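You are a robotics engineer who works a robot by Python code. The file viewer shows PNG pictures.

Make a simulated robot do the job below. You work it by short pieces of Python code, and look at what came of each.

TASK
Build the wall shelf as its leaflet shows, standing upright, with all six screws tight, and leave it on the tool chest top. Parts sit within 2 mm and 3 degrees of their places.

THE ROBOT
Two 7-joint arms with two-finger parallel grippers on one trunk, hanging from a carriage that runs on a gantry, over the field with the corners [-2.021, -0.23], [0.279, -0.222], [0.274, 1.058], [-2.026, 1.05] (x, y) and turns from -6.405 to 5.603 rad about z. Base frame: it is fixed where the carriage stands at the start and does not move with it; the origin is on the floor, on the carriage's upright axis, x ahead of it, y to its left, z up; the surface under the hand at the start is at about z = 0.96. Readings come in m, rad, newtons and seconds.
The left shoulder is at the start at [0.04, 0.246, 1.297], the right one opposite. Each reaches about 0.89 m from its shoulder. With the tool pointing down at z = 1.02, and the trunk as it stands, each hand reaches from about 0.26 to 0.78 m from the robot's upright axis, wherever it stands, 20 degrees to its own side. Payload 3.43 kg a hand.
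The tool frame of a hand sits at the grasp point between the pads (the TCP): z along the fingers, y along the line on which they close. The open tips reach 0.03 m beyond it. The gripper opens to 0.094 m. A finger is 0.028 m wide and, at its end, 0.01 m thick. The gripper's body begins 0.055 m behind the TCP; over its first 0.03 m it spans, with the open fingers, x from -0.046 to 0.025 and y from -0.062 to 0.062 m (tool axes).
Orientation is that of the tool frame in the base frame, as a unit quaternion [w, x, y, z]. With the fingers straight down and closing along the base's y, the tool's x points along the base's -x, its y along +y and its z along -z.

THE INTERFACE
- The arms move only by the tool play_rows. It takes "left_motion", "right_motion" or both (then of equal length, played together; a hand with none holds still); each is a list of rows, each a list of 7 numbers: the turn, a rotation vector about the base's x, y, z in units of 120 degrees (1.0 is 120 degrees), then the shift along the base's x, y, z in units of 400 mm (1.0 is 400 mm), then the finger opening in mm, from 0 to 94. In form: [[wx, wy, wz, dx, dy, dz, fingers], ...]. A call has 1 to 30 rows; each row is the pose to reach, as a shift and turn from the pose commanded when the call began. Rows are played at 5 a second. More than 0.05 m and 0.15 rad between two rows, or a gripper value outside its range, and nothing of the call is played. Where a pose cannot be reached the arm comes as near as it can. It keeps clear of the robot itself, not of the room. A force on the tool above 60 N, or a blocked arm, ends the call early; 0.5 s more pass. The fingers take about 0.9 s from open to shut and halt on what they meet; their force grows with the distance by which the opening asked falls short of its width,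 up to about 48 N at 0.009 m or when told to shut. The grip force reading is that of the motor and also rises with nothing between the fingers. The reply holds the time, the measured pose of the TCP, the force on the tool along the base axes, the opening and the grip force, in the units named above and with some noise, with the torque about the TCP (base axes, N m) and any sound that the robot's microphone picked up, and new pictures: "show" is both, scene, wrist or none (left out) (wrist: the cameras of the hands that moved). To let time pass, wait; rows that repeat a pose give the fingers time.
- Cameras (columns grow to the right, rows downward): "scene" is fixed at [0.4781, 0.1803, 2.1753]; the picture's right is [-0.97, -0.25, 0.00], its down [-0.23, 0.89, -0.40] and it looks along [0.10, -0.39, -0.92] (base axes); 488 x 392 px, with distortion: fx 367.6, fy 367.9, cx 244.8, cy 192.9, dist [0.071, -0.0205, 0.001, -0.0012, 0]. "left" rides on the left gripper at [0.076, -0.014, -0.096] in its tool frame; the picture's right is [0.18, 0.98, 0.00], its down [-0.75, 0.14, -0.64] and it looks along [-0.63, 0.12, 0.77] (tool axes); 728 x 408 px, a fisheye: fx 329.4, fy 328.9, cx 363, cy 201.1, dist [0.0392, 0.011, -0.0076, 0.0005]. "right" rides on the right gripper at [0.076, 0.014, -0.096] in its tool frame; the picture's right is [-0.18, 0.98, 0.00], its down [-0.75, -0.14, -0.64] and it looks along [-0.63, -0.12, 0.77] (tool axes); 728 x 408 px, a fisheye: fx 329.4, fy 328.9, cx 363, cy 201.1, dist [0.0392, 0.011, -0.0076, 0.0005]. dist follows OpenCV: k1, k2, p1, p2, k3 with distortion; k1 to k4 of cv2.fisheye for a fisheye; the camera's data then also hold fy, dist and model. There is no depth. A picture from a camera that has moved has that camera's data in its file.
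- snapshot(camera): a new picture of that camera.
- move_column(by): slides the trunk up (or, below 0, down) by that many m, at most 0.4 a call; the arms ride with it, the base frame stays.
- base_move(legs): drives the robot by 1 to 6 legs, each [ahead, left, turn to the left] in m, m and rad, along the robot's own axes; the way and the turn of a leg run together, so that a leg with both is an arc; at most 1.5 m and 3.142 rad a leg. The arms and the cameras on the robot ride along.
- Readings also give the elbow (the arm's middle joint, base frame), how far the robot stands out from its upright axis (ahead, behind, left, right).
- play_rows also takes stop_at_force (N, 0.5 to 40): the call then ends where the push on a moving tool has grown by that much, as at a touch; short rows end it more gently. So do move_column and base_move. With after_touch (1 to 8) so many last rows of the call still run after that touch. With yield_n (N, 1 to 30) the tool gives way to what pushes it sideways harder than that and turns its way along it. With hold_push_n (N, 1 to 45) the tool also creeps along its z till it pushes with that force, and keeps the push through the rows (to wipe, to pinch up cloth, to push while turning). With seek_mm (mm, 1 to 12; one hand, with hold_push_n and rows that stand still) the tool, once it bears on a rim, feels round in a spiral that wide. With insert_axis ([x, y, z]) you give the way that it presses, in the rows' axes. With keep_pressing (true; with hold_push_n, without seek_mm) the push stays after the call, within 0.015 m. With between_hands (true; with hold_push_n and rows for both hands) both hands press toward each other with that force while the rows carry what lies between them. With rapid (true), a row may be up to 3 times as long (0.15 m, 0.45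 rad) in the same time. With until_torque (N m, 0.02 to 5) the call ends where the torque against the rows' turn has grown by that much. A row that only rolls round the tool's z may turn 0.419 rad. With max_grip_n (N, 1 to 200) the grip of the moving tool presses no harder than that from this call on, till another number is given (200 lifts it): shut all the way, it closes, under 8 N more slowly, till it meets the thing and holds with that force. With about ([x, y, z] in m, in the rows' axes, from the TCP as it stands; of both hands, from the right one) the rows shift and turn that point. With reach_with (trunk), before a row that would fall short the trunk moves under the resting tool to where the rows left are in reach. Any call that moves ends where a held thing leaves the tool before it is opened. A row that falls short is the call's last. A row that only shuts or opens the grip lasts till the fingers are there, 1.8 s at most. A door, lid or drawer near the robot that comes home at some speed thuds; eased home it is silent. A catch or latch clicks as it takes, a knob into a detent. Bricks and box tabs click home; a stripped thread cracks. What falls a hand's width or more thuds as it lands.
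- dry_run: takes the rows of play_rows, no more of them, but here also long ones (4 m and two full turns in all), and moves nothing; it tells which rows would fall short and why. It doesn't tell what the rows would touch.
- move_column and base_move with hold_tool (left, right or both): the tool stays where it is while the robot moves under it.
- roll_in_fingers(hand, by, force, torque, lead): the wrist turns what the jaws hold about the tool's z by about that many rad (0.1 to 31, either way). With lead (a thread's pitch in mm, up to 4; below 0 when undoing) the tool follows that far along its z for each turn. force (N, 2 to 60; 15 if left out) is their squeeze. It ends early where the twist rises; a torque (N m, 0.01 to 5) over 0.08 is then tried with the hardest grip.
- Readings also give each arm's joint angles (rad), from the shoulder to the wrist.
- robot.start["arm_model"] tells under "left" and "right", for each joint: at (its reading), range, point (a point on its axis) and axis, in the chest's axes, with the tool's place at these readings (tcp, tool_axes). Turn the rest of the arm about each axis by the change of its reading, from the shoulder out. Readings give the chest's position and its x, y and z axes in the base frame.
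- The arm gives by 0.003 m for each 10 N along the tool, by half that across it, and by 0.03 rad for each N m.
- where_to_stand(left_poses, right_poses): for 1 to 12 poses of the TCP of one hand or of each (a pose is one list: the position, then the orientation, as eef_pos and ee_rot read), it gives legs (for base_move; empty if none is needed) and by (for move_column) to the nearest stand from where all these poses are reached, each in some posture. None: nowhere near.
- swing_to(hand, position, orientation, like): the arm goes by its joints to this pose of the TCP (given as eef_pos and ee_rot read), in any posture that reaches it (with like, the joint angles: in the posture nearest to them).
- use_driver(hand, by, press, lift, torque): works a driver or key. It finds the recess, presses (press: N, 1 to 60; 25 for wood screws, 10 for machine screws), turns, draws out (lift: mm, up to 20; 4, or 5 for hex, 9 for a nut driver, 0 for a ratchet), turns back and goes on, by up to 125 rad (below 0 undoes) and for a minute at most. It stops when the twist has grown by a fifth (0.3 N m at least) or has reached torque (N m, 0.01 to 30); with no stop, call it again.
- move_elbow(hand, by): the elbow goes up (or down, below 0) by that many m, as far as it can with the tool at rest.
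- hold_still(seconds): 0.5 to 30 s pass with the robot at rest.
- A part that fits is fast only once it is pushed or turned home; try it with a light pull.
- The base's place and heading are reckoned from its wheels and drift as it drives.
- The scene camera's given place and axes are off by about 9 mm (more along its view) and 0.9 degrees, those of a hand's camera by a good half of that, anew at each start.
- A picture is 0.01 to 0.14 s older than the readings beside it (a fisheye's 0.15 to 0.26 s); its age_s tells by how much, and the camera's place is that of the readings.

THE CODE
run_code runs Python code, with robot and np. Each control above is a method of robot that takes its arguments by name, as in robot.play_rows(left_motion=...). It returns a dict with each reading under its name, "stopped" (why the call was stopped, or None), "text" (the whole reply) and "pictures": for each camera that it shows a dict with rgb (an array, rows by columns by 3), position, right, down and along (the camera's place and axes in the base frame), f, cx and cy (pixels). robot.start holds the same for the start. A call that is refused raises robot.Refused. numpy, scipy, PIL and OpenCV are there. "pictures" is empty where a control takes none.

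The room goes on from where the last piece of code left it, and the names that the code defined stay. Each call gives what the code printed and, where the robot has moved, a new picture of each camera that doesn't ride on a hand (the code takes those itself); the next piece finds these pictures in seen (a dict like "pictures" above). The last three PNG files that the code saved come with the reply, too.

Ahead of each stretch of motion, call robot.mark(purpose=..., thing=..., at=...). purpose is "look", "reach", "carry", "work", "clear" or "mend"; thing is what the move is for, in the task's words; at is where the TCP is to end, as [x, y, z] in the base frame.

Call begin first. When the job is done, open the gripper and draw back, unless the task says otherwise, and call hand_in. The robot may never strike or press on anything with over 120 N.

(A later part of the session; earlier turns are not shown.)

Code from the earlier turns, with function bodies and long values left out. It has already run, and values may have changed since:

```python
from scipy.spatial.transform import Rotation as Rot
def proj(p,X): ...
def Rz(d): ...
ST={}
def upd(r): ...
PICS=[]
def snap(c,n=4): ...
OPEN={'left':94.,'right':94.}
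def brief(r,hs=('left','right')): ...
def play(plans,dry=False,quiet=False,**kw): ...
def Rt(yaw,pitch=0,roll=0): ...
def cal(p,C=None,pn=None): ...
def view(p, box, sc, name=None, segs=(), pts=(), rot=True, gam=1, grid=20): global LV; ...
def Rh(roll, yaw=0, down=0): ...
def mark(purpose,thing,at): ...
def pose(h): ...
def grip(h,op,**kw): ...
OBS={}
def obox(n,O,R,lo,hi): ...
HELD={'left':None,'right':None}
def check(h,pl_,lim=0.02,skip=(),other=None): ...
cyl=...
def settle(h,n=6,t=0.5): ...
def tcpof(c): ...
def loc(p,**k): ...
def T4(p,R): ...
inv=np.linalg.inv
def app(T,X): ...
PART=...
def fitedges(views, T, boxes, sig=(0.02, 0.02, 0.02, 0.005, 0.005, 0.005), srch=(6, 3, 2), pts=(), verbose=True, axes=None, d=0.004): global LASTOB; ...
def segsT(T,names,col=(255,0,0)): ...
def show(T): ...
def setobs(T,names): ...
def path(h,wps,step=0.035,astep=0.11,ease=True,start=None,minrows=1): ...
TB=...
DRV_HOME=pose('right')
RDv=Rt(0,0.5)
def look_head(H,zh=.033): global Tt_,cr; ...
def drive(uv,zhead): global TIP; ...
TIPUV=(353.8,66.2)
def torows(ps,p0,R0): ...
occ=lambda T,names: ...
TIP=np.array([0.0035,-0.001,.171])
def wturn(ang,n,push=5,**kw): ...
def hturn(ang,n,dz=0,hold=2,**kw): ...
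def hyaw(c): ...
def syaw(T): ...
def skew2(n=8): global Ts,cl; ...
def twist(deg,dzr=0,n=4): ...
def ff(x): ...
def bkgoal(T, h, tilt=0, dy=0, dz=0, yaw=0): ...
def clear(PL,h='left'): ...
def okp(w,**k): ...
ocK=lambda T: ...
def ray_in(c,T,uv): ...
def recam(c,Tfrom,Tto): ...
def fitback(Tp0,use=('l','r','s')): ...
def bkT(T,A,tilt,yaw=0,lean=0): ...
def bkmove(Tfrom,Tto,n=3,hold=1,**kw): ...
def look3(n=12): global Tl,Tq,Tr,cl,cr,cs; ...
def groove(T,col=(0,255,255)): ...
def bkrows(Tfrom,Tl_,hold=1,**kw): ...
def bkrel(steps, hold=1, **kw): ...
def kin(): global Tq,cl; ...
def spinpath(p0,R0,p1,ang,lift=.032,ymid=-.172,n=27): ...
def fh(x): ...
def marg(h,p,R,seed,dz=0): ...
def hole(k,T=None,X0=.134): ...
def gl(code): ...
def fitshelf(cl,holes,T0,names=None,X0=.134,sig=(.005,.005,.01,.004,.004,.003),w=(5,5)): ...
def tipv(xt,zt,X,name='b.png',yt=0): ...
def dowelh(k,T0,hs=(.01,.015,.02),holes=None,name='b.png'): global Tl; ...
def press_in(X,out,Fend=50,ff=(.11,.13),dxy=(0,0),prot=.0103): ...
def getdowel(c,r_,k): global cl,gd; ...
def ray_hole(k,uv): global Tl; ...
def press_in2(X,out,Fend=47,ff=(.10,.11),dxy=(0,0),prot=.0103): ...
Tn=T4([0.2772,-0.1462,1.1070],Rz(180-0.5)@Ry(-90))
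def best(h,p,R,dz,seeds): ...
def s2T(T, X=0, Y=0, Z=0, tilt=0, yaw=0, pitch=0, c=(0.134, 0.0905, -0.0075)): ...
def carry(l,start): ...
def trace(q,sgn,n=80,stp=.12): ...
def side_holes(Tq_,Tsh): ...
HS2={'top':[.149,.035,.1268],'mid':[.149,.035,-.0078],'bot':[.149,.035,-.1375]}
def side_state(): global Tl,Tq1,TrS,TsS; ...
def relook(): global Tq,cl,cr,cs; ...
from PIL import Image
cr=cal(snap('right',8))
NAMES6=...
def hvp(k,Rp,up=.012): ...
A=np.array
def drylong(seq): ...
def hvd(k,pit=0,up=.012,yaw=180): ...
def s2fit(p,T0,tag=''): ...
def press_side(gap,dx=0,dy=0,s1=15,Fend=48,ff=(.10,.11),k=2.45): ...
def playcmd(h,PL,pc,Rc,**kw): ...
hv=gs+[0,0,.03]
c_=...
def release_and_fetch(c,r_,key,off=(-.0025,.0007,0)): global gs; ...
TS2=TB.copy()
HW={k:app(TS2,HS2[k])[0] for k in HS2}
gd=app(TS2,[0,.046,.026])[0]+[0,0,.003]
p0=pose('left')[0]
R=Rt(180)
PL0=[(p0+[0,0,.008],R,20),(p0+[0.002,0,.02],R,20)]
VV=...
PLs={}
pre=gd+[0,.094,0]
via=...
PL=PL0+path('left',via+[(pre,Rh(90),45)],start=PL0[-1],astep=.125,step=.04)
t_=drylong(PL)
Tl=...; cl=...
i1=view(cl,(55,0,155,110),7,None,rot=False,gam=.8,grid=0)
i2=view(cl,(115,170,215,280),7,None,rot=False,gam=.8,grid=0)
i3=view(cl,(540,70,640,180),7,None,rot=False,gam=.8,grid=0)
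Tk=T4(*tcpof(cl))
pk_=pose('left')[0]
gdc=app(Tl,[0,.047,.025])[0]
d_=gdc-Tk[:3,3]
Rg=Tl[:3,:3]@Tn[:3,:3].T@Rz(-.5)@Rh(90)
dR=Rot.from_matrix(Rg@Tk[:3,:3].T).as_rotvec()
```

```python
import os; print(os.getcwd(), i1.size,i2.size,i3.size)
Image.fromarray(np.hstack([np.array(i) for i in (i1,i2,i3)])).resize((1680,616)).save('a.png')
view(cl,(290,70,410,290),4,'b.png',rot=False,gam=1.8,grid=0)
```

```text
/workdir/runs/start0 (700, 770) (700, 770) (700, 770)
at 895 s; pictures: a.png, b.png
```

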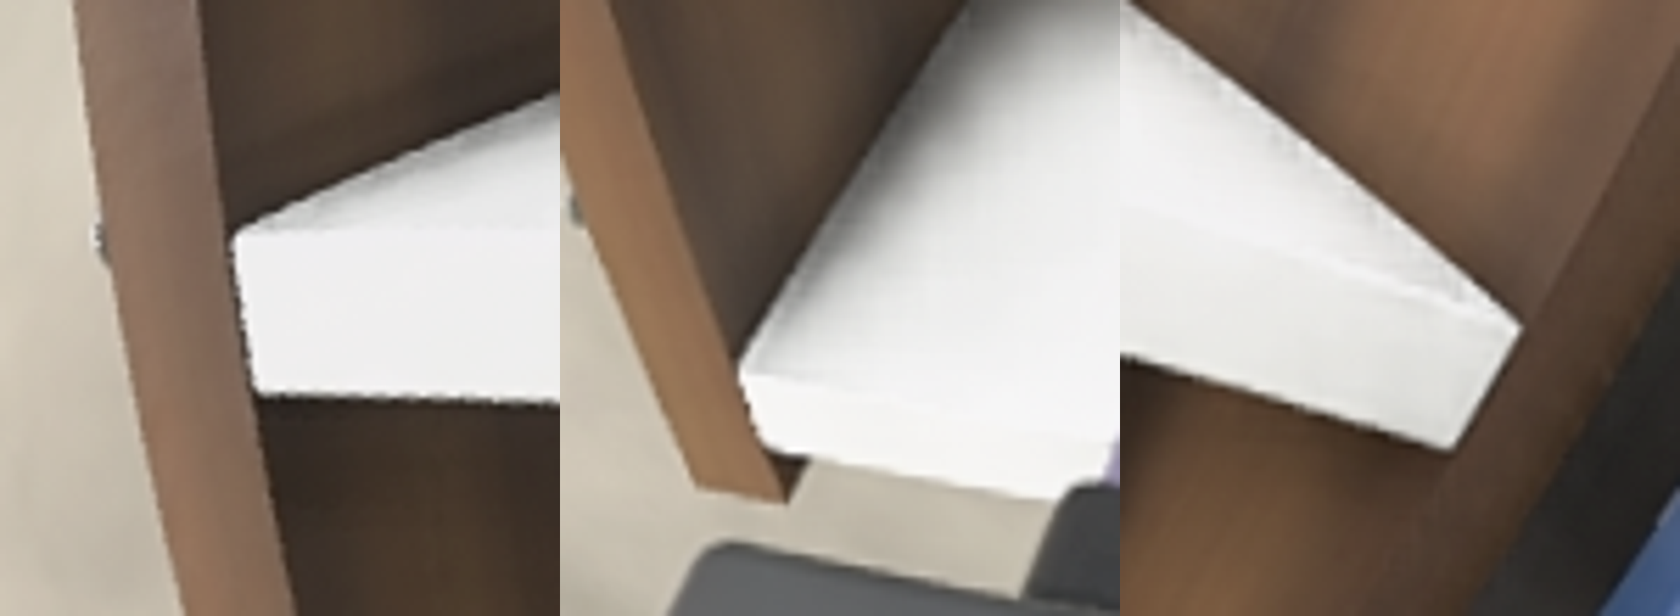

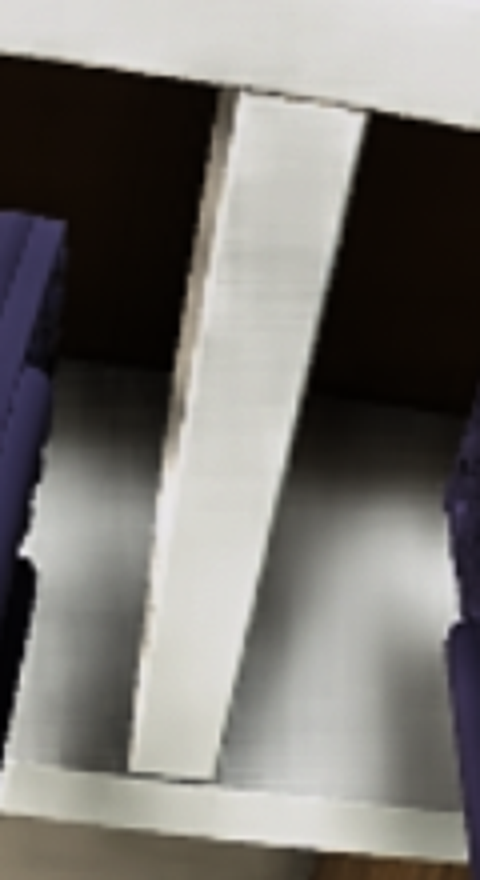

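```python
mark('reach','divider',gdc)
rv=np.degrees(dR)/120; dd=d_/0.4
rows=[[*(rv*f),dd[0]*min(1,f*2),dd[1]*f,dd[2]*min(1,f*2),o] for f,o in ((.2,42),(.5,38),(.8,34),(.95,32),(1,32),(1,32),(1,0))]
r=upd(robot.play_rows(left_motion=rows)); OPEN['left']=0; brief(r,['left'])
print(np.round(RDv,3),TIP)
for k in ('bot','mid','top'):
    tg=HW[k]+[0,0,.033+.013]-RDv@np.array(TIP); print(k,tg)
pr,Rr=pose('right'); print(pr)
tg={k:HW[k]+[0,0,.033+.013]-RDv@np.array(TIP) for k in HW}
PL=path('right',[(A((.07,-.225,1.478)),RDv,0),(tg['bot'],RDv,0)],step=.035)
seq=PL+[(tg['bot']-[0,0,.05],RDv,0),(tg['bot'],RDv,0),(tg['mid'],RDv,0),(tg['mid']-[0,0,.05],RDv,0),(tg['mid'],RDv,0),(tg['top'],RDv,0),(tg['top']-[0,0,.05],RDv,0)]
print(robot.dry_run(right_motion=torows(seq,pr,Rr))['text'], OPEN)
```

```text
t=896.6 stopped=None
 left p=[0.3023, -0.1978, 1.1101] q=[-0.002, 0.001, 0.707, -0.707] F=[0.4, 0.2, 0.2] T=[0.13, 0.02, -0.01] open=0.0187 gf=47.9 j=[-0.1, 0.13, -1.1, 1.4, 1.12, 0.18, 1.86]
 left_mean force: [0.09, -0.28, 0.23]
 right_mean force: [0.13, 0.15, -3.13]
 left joints allow a turn about the tool's z of: [5.061, -1.571]
 stops so far: 1, the hardest at 74 N
[[-1.     0.     0.009]
 [ 0.     1.     0.   ]
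 [-0.009  0.    -1.   ]] [ 0.0045 -0.001   0.171 ]
bot [ 0.1399 -0.182   1.4717]
mid [ 0.2696 -0.1827  1.4717]
top [ 0.4042 -0.1835  1.4716]
[-0.0006 -0.2682  1.463 ]
every row is in reach {'left': 0, 'right': 0}
at 897 s; pictures: scene
```

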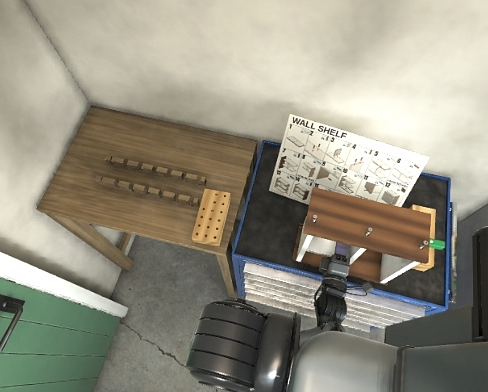

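```python
mark('reach','screw',tg['bot']); r=play({'right':PL})
look_head(HW['bot'])
view(cr,(280,0,460,140),7,'a.png',rot=False,gam=.9)
```

```text
t=898.2 stopped=None
 right p=[0.1391, -0.1824, 1.473] q=[0.005, 0.003, 1.0, -0.001] F=[0.7, 0.3, -2.6] T=[0.04, 0.0, 0.01] open=0.0462 gf=46.9 j=[2.42, 0.54, -2.04, 2.17, -1.15, 0.58, 1.6]
 right joints allow a turn about the tool's z of: [1.396, -4.712]
 stops so far: 1, the hardest at 74 N
located right 159 0.06 [ 1.3 -0.6  0.   0.8 -1.5 -2.2]
model uv [355.8118  60.949 ]
at 900 s; pictures: scene, b.png, a.png
```

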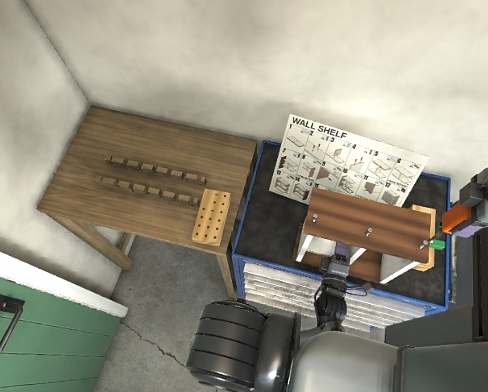

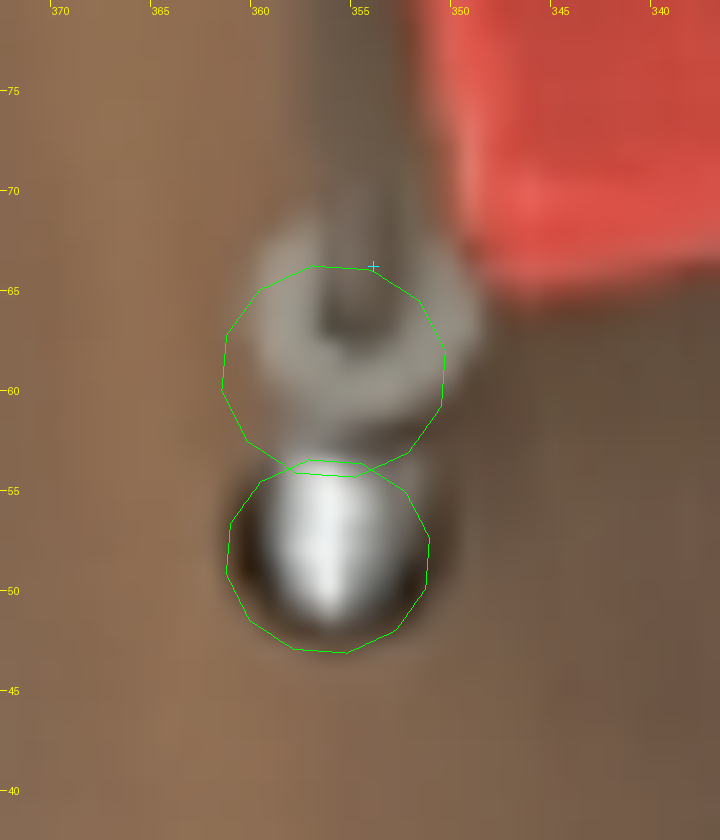

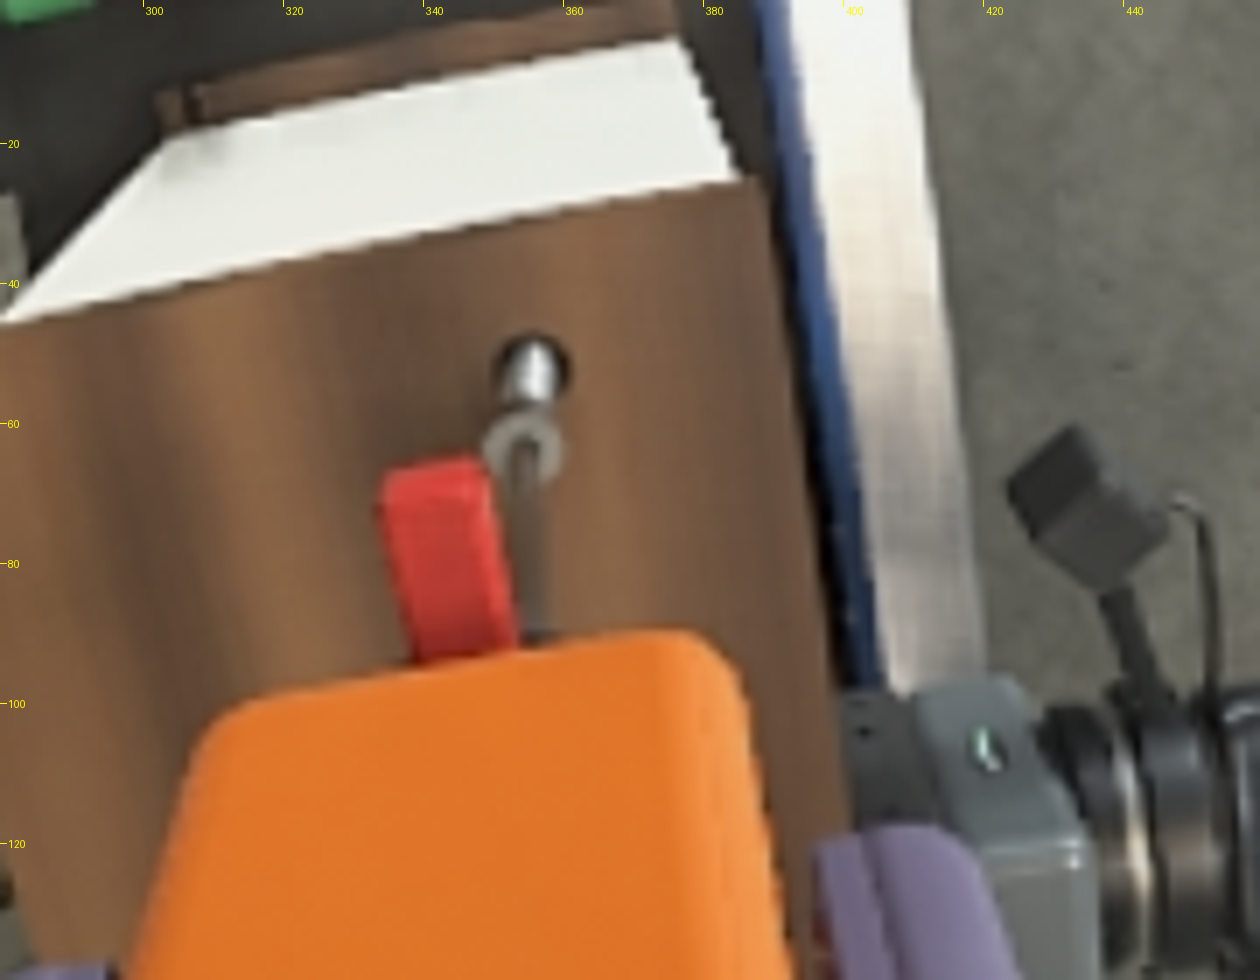

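```python
r=drive((354.5,63.1),HW['bot'][2]+.033); print(r['text'][:600])
cr=loc(settle('right',10)); u=proj(cr,HW['bot'])[0]
view(cr,(u[0]-18,u[1]-22,u[0]+18,u[1]+20),20,'b.png',gam=.8,grid=5,segs=cyl(HW['bot'],HW['bot'][2],HW['bot'][2],rad=.005,col=(0,255,0)),pts=[np.array(TIPUV)])
cs=cal(snap('scene',30)); view(cs,(380,200,460,280),10,'c.png',gam=.9,rot=False)
```

```text
[  0.8252   0.3016 -12.0009]
t=901.1 stopped=None
 right p=[0.1394, -0.1815, 1.4676] q=[0.006, 0.003, 1.0, -0.001] F=[0.1, 0.7, -2.9] T=[0.0, -0.02, 0.01] open=0.0462 gf=47.4 j=[2.4, 0.54, -2.04, 2.18, -1.15, 0.57, 1.61]
 right joints allow a turn about the tool's z of: [1.396, -4.712]
 stops so far: 1, the hardest at 74 N
t=923.3 stopped=the twist has grown
 left p=[0.3026, -0.1982, 1.1101] q=[0.002, 0.0, -0.707, 0.707] F=[2.7, -1.6, 0.1] T=[0.64, -0.07, -0.45] open=0.0186 gf=48.2 j=[-0.1, 0.13, -1.1, 1.4, 1.13, 0.18, 1.86]
 right p=[0.1353, -0.1837, 1.4289] q=[0.011, -0.024, 1.0, 0.004] F=[-1.1, 0.0, -3.8] T=[-0.05, 0.13, -0.02] open=0.0462 gf=47.2 j=[2.3, 0.56, -2.05, 2.2, -1.14, 0.46, 1.56]
 heard: click
 stops so far: 1, the hardest at 74 N
 turned: 0.0
went down 38.69999999999996
time_s: 923.3
left_eef_pos: [0.3026, -0.1982, 1.1101]
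left_ee_rot: [0.002, 0.0, -0.707, 0.707]
left_force: [2.7, -1.6, 0.1]
left_ft_torque: [0.64, -0.07, -0.45]
left_opening: 0.0186
left_grasp_force: 48.2
left_joint angles: [-0.103, 0.126, -1.1, 1.395, 1.126, 0.183, 1.857]
left_elbow: [0.5275, 0.1836, 1.2493]
right_eef_pos: [0.1353, -0.1837, 1.4289]
right_ee_rot: [0.011, -0.024, 1.0, 0.004]
right_force: [-1.1, 0.0, -3.8]
right_ft_torque: [-0.05, 0.13, -0.02]
right_opening: 0.0462
right_grasp_force: 47.2
right_joint angles: [2.299, 0.56, -2.046, 2.199, -1.143, 0.464, 1.555]
right_elbow: [-0.130
located right 162 0.06 [-0.2  0.9  1.3  1.4 -0.3 -2.9]
at 924 s; pictures: scene, b.png, c.png
```

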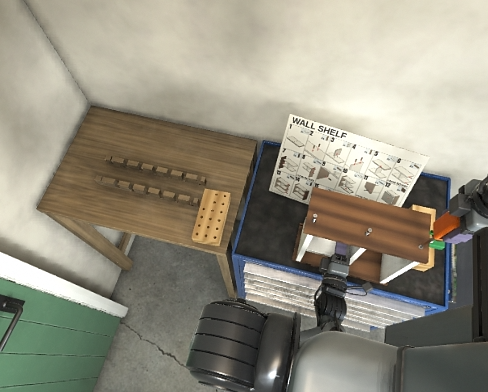

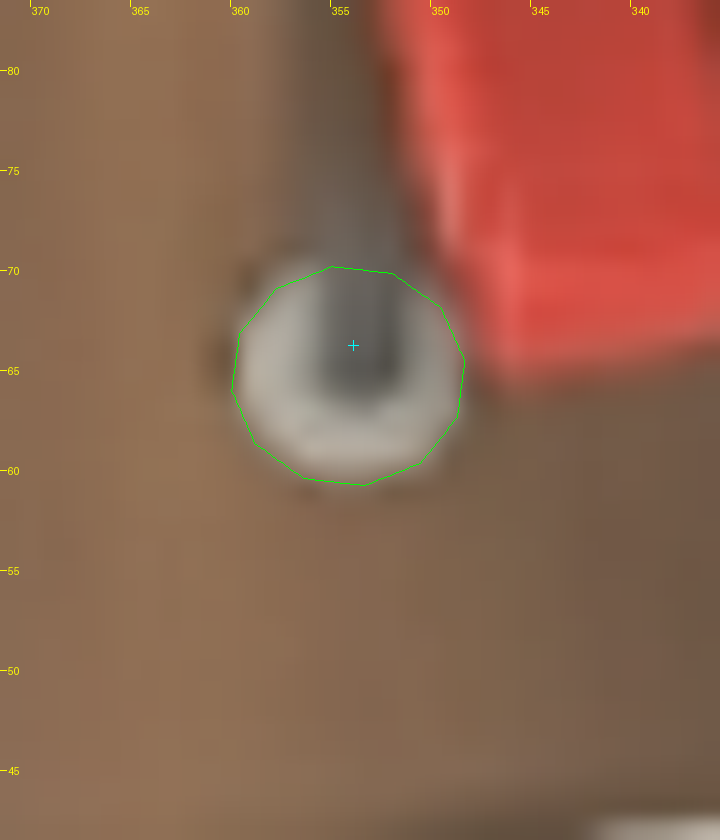

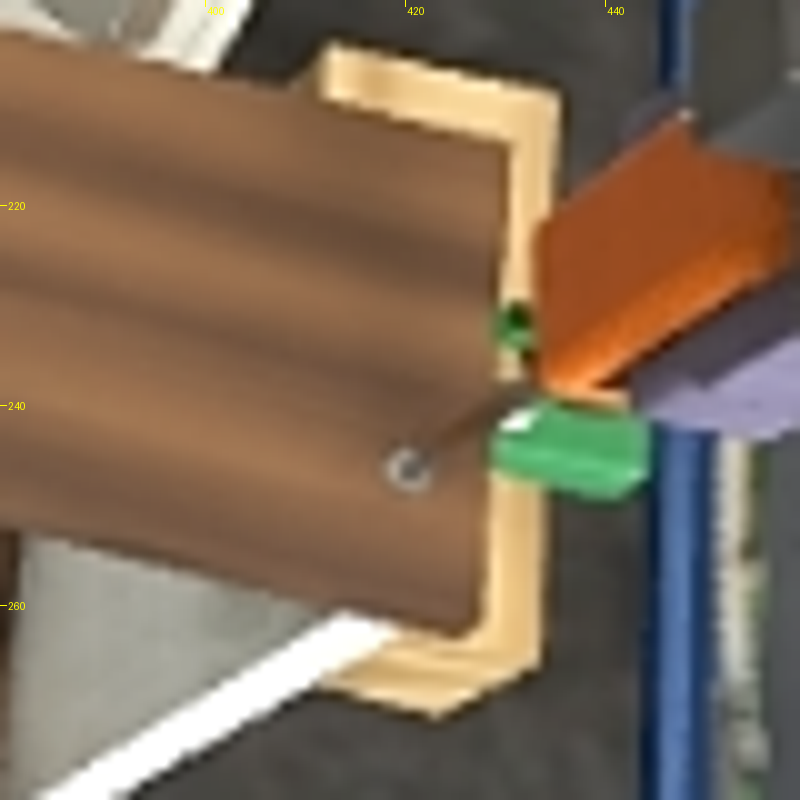

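```python
def to_screw(k):
    pr,Rr=pose('right'); t=tg[k]; sg=np.sign(t[0]-pr[0])
    PL=[(pr+[0,0,.010],Rr,0)]; PL+=path('right',[(A((pr[0]+sg*.025,t[1],t[2]-.008)),RDv,0),(A((t[0]-sg*.045,t[1],t[2]+.004)),RDv,0),(t,RDv,0)],start=PL[-1],step=.035)
    d=play({'right':PL},dry=True)
    if 'short' in d['text']: return
    mark('reach','screw',t); r=play({'right':PL}); look_head(HW[k]); view(cr,(280,0,460,140),7,'a.png',rot=False,gam=.9)
to_screw('mid')
```

```text
dry(7 rows): every row is in reach
t=925.8 stopped=None
 right p=[0.2688, -0.1807, 1.4712] q=[0.005, -0.003, 1.0, -0.002] F=[0.0, -0.6, -3.6] T=[-0.03, 0.02, -0.01] open=0.0462 gf=46.6 j=[2.3, 0.2, -1.87, 1.96, -1.14, 0.6, 1.78]
 right joints allow a turn about the tool's z of: [1.222, -5.061]
 stops so far: 1, the hardest at 74 N
located right 240 0.05 [-0.5 -1.5  3.   0.7 -0.9 -1.8]
model uv [352.8405  62.5416]
at 926 s; pictures: scene, b.png, a.png
```

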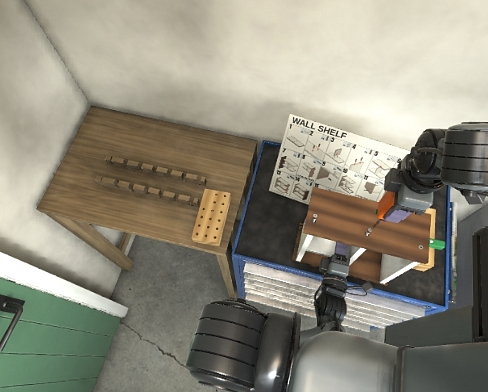

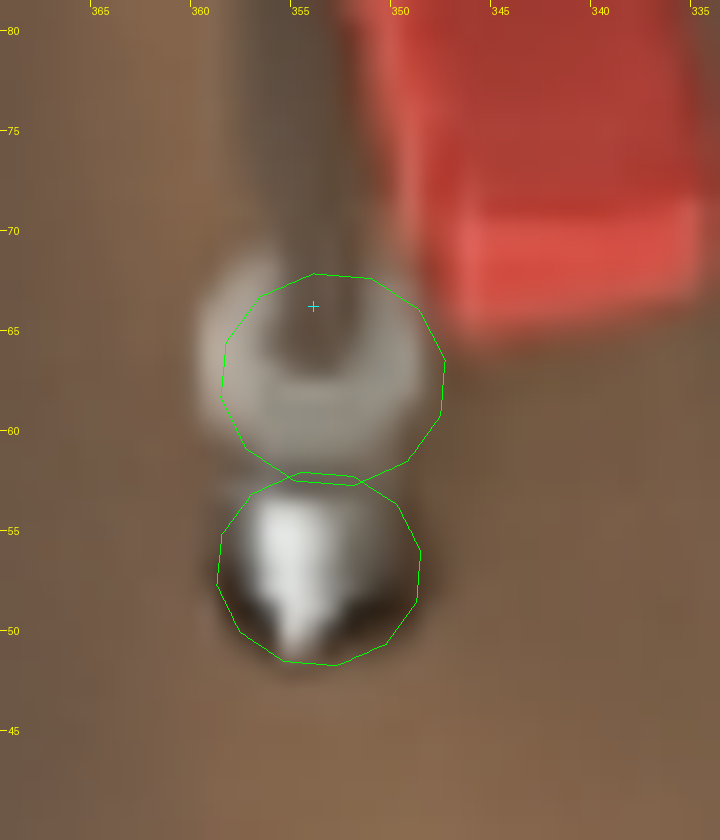

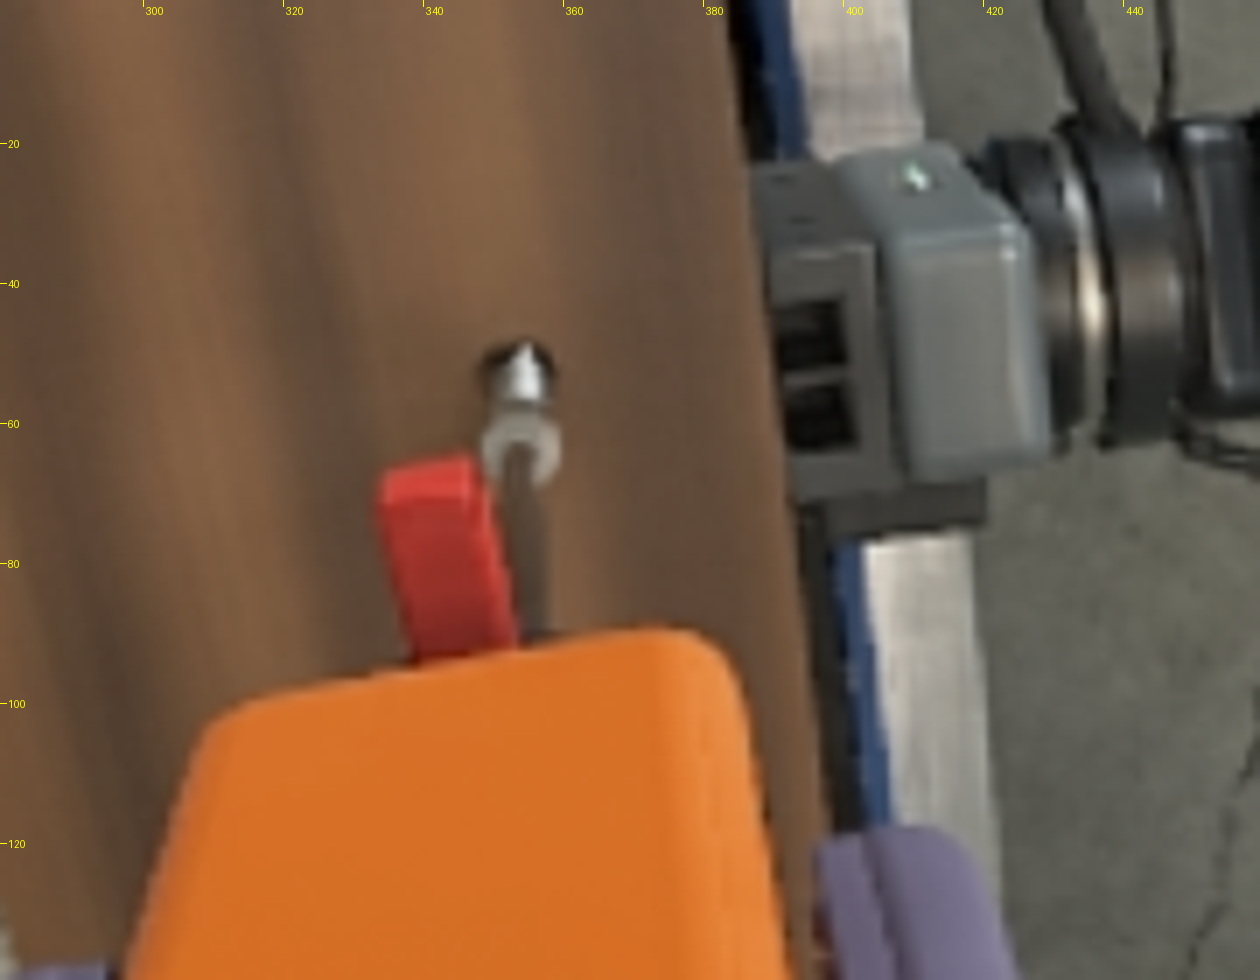

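```python
def after(k):
    global cr
    cr=loc(settle('right',10)); u=proj(cr,HW[k])[0]
    view(cr,(u[0]-18,u[1]-22,u[0]+18,u[1]+20),14,'b.png',gam=.8,grid=5,segs=cyl(HW[k],HW[k][2],HW[k][2],rad=.005,col=(0,255,0)),pts=[np.array(TIPUV)])
    cs=cal(snap('scene',30)); view(cs,(290,180,450,280),7,'c.png',gam=.9,rot=False)
r=drive((353.8,63.6),HW['mid'][2]+.033); after('mid')
```

```text
[  0.8622  -0.3563 -10.8985]
t=927.2 stopped=None
 right p=[0.2693, -0.1815, 1.4673] q=[0.005, -0.003, 1.0, -0.002] F=[0.4, 0.5, -2.7] T=[-0.02, -0.01, -0.03] open=0.0462 gf=47.1 j=[2.29, 0.2, -1.88, 1.96, -1.14, 0.58, 1.78]
 right joints allow a turn about the tool's z of: [1.222, -5.061]
 stops so far: 1, the hardest at 74 N
t=948.6 stopped=the twist has grown
 left p=[0.3024, -0.1982, 1.1101] q=[0.001, 0.001, -0.707, 0.707] F=[-1.0, -2.5, 0.4] T=[0.06, -0.1, 0.86] open=0.0186 gf=47.7 j=[-0.1, 0.12, -1.1, 1.39, 1.13, 0.18, 1.86]
 right p=[0.2653, -0.1806, 1.429] q=[0.011, -0.032, 0.999, -0.004] F=[-0.1, -0.2, -3.0] T=[0.04, 0.03, 0.02] open=0.0462 gf=47.2 j=[2.2, 0.21, -1.89, 1.99, -1.13, 0.47, 1.74]
 heard: click
 stops so far: 1, the hardest at 74 N
 turned: 0.0
went down 38.3
located right 237 0.05 [-1.5 -3.5  1.8  0.3 -1.4 -1.4]
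at 949 s; pictures: scene, b.png, c.png
```

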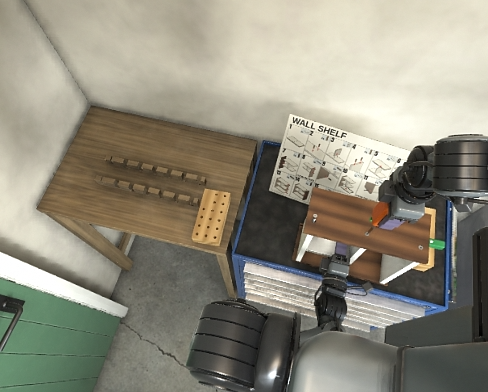

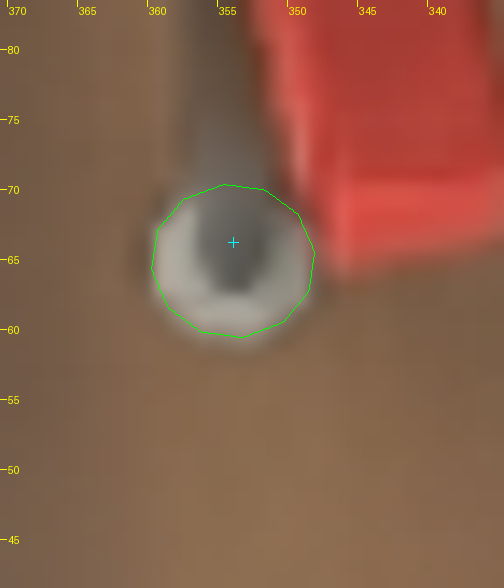

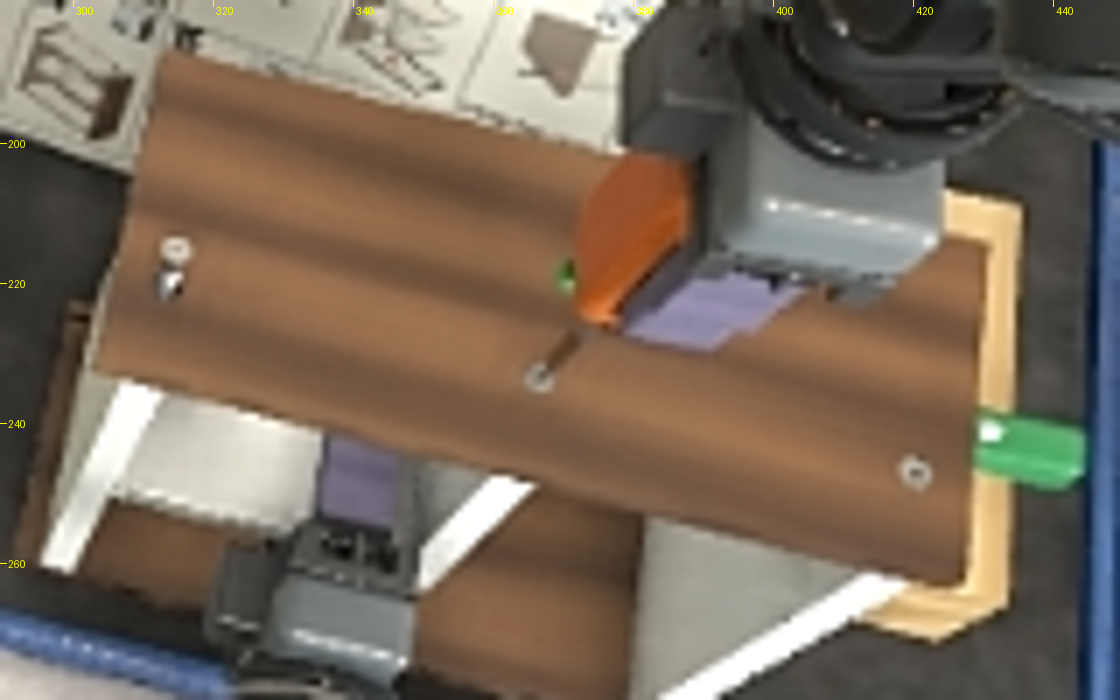

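```python
to_screw('top')
```

```text
dry(7 rows): every row is in reach
t=950.9 stopped=None
 right p=[0.4049, -0.1844, 1.4713] q=[0.004, 0.001, 1.0, -0.001] F=[0.4, -0.6, -2.9] T=[-0.01, 0.02, -0.01] open=0.0462 gf=47.0 j=[2.24, -0.18, -1.81, 1.54, -1.2, 0.66, 1.78]
 right joints allow a turn about the tool's z of: [1.222, -2.269]
 stops so far: 1, the hardest at 74 N
located right 177 0.04 [-1.8 -2.8  2.2 -1.3 -0.1 -1.6]
model uv [354.8177  61.0033]
at 951 s; pictures: scene, b.png, a.png
```

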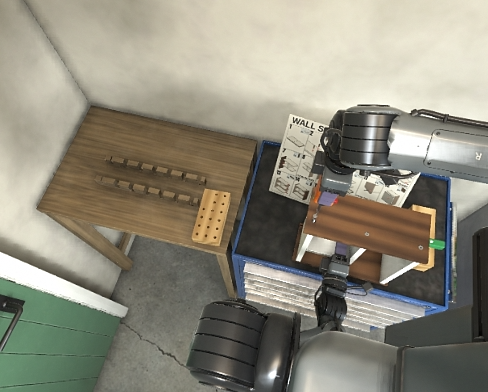

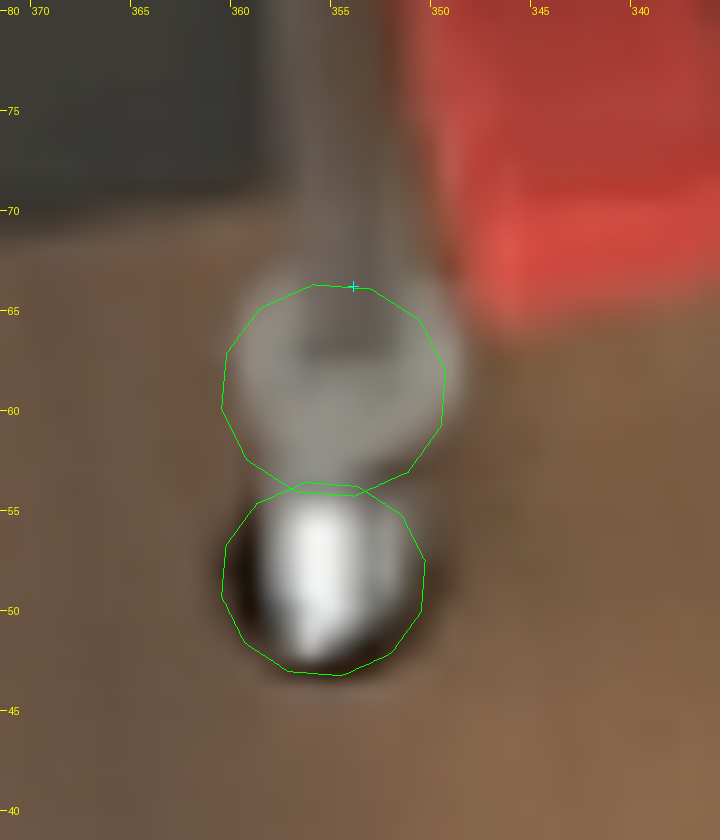

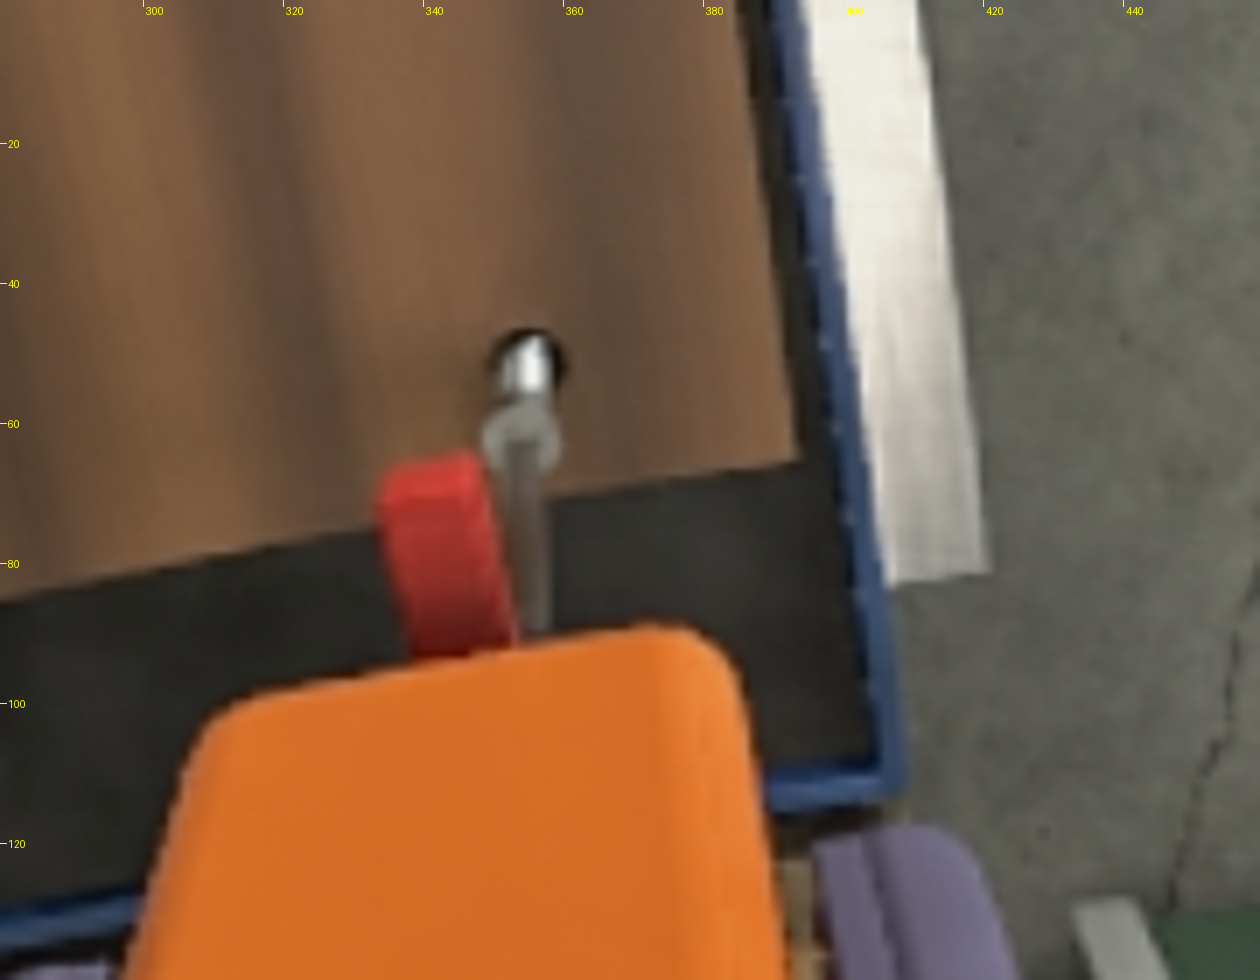

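```python
r=drive((354.1,62.1),HW['top'][2]+.033); after('top')
```

```text
[ -0.2108   0.1003 -11.6353]
t=952.1 stopped=None
 right p=[0.4053, -0.1839, 1.4663] q=[0.005, 0.0, 1.0, 0.0] F=[0.8, 0.1, -3.4] T=[0.02, 0.02, 0.0] open=0.0462 gf=46.8 j=[2.23, -0.18, -1.82, 1.54, -1.2, 0.65, 1.78]
 right joints allow a turn about the tool's z of: [1.222, -2.269]
 stops so far: 1, the hardest at 74 N
t=974.9 stopped=the twist has grown
 left p=[0.3025, -0.198, 1.1101] q=[-0.002, 0.001, 0.708, -0.707] F=[0.8, 0.4, 0.7] T=[-0.72, 0.01, 0.48] open=0.0186 gf=47.2 j=[-0.1, 0.13, -1.1, 1.4, 1.13, 0.18, 1.86]
 right p=[0.4011, -0.1801, 1.4279] q=[0.014, -0.031, 0.999, -0.011] F=[0.0, -0.5, -2.9] T=[0.0, -0.02, -0.02] open=0.0462 gf=46.4 j=[2.14, -0.16, -1.82, 1.61, -1.17, 0.52, 1.77]
 heard: click
 stops so far: 1, the hardest at 74 N
 turned: 0.0
went down 38.39999999999999
located right 157 0.04 [-1.5 -3.3  2.3 -2.2  0.8 -0.9]
at 975 s; pictures: scene, b.png, c.png
```

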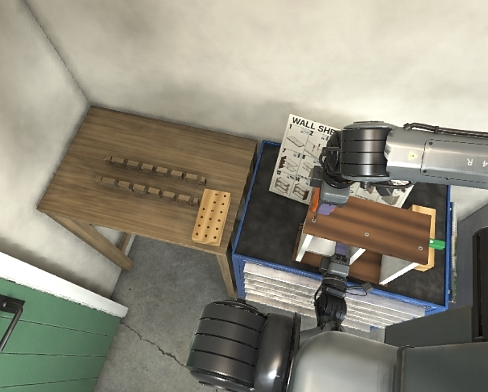

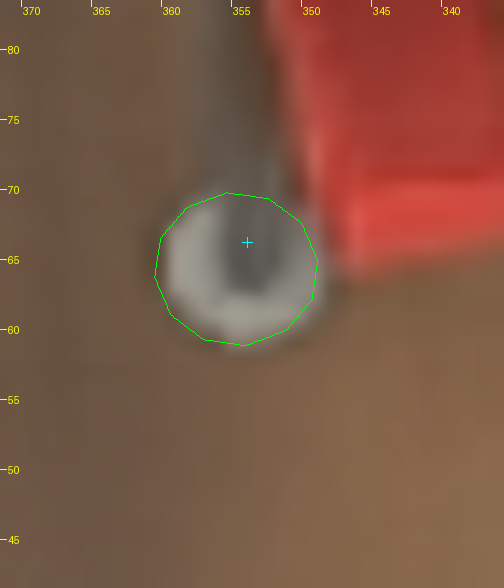

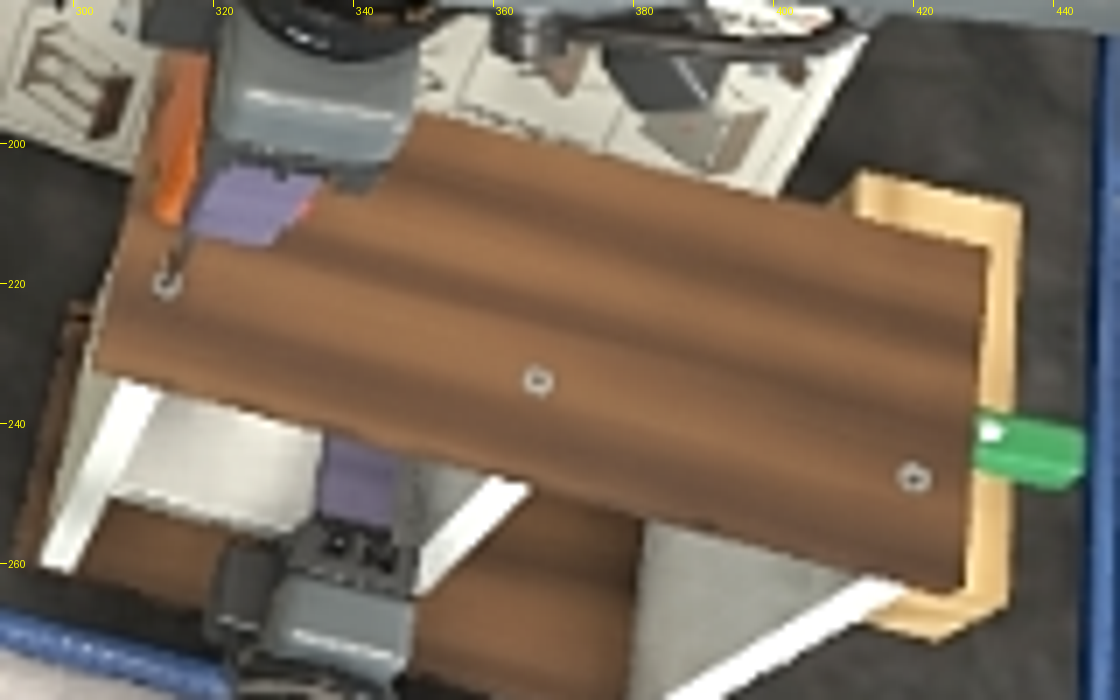

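```python
for k in HW: OBS.pop('sc_'+k,None)
print(DRV_HOME, None if HELD['right'] is None else (HELD['right'].min(0),HELD['right'].max(0)), TIP)
pr,Rr=pose('right'); HOLE=np.array([0.0489,-0.3594,1.031]); RH=Rt(-1.9,0.5)
hv=HOLE+[0,0,.014]-RH@np.array(TIP); print(hv)
PL=[(pr+[0,0,.010],Rr,0)]; PL+=path('right',[(A((.36,-.205,1.448)),RDv,0),(A((.22,-.30,1.452)),RDv,0),(A((.09,-.353,1.41)),RH,0),(A((.052,-.358,1.32)),RH,0),(hv,RH,0)],start=PL[-1],step=.04)
check('right',PL[1:],lim=.035)
seq=PL+[(hv-[0,0,.04],RH,0),(hv-[0,0,.08],RH,0),(hv-[0,0,.08],RH,70),(hv+[0,0,.03],RH,70)]
print(len(seq),robot.dry_run(right_motion=torows(seq,pr,Rr))['text'])
c_=[(q['id'],q['st'].get('time_s'),q['st'].get('right_eef_pos'),q['st'].get('right_opening')) for q in PICS if q.get('cam')=='right' and 'st' in q and abs(q['st']['right_eef_pos'][1]+.36)<.03 and abs(q['st']['right_eef_pos'][0]-.045)<.03]
for a in c_: print(a)
```

```text
(array([ 0.0457, -0.3584,  1.1363]), array([[-0.9994,  0.0332,  0.013 ],
       [ 0.0331,  0.9994, -0.003 ],
       [-0.0131, -0.0026, -0.9999]])) (array([-0.018, -0.021, -0.046]), array([0.033, 0.021, 0.167])) [ 0.0045 -0.001   0.171 ]
Traceback (most recent call last):
  File "code349", line 4, in <module>
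    pr,Rr=pose('right'); HOLE=np.array([0.0489,-0.3594,1.031]); RH=Rt(-1.9,0.5)
                                                                   ~~^^^^^^^^^^
  File "code10", line 6, in Rt
    def Rt(yaw,pitch=0,roll=0): return Rz(yaw)@Ry(-pitch)@Rx(roll)@np.diag([-1.,1,-1])
                                       ~~^^^^^
  File "code5", line 6, in Rz
    def Rz(d): return rv([0,0,1],np.radians(d))
                      ~~^^^^^^^^^^^^^^^^^^^^^^^
TypeError: 'numpy.ndarray' object is not callable
at 975 s; pictures: none, as the robot has not moved
```

```python
def rv(axis,ang):
    axis=np.array(axis,float); return Rot.from_rotvec(axis/np.linalg.norm(axis)*ang).as_matrix()
print(np.round(Rt(-1.9,.8),4)); print(np.round(Rh(90),2))
pr,Rr=pose('right'); HOLE=np.array([0.0489,-0.3594,1.031]); RH=Rt(-1.9,0.6)
hv=HOLE+[0,0,.014]-RH@np.array(TIP); print(hv)
PL=[(pr+[0,0,.010],Rr,0)]; PL+=path('right',[(A((.36,-.205,1.448)),RDv,0),(A((.22,-.30,1.452)),RDv,0),(A((.09,-.353,1.41)),RH,0),(A((.052,-.358,1.32)),RH,0),(hv,RH,0)],start=PL[-1],step=.04)
check('right',PL[1:],lim=.035)
seq=PL+[(hv-[0,0,.04],RH,0),(hv-[0,0,.08],RH,0),(hv-[0,0,.08],RH,70),(hv+[0,0,.03],RH,70)]
print(len(seq),robot.dry_run(right_motion=torows(seq,pr,Rr))['text'])
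c_=[(q['id'],q['st'].get('time_s'),q['st'].get('right_eef_pos'),q['st'].get('right_opening')) for q in PICS if q.get('cam')=='right' and 'st' in q and 'right_eef_pos' in q['st'] and abs(q['st']['right_eef_pos'][1]+.36)<.03 and abs(q['st']['right_eef_pos'][0]-.045)<.03]
for a_ in c_: print(a_)
```

```text
[[-0.9994  0.0332  0.014 ]
 [ 0.0332  0.9995 -0.0005]
 [-0.014   0.     -0.9999]]
[[-1.  0. -0.]
 [ 0.  0. -1.]
 [-0. -1. -0.]]
[ 0.0516 -0.3585  1.216 ]
rows 16 close: {('held', 'A_s2'): (0.0204, 0), ('held', 'holder'): (0.017, 15), ('body', 'A_s2'): (0.031, 15)}
21 every row is in reach
(97, 305.5, [0.0356, -0.3408, 1.238], 0.0701)
(105, 335.2, [0.0463, -0.3586, 1.2076], 0.0701)
(107, 338.6, [0.0447, -0.3593, 1.1363], 0.0463)
(108, 340.8, [0.0461, -0.3577, 1.2291], 0.0462)
at 975 s; pictures: scene
```

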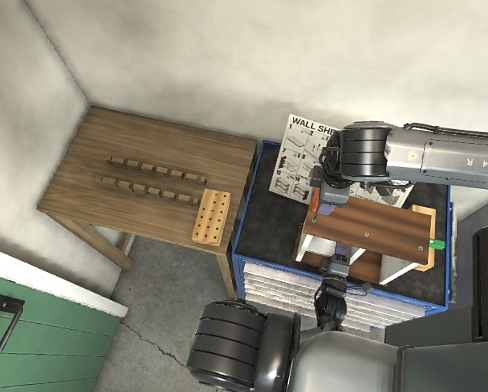

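```python
hv=hv+[-.002,0,0]
PL=[(pr+[0,0,.010],Rr,0)]; PL+=path('right',[(A((.36,-.205,1.448)),RDv,0),(A((.22,-.30,1.452)),RDv,0),(A((.09,-.353,1.41)),RH,0),(A((.052,-.358,1.32)),RH,0),(hv,RH,0)],start=PL[-1],step=.04)
mark('carry','electric driver',DRV_HOME[0]); r=play({'right':PL})
cr=loc(settle('right',10)); Tt_=T4(*tcpof(cr)); u=proj(cr,HOLE)[0]; print(u)
view(cr,(u[0]-18,u[1]-22,u[0]+18,u[1]+20),20,'b.png',gam=.8,grid=5,segs=cyl(HOLE,HOLE[2],HOLE[2],rad=.005,col=(0,255,0)),pts=[np.array(TIPUV)])
i1=view(cr,(270,0,470,260),3,None,rot=False); i2=view(PICS[107],(270,0,470,260),3,None,rot=False); i3=view(PICS[108],(270,0,470,260),3,None,rot=False)
Image.fromarray(np.hstack([np.array(i) for i in (i1,i2,i3)])).save('a.png')
```

```text
t=979.3 stopped=None
 right p=[0.0494, -0.3581, 1.2165] q=[0.004, 0.017, 1.0, 0.0] F=[-1.1, -0.1, -4.2] T=[0.0, 0.02, -0.03] open=0.0462 gf=46.6 j=[1.72, 0.49, -2.18, 1.43, -1.05, 0.21, 0.99]
 right joints allow a turn about the tool's z of: [2.094, -4.189]
 stops so far: 1, the hardest at 74 N
no leaflet 0
[353.0332  63.1048]
at 980 s; pictures: scene, b.png, a.png
```

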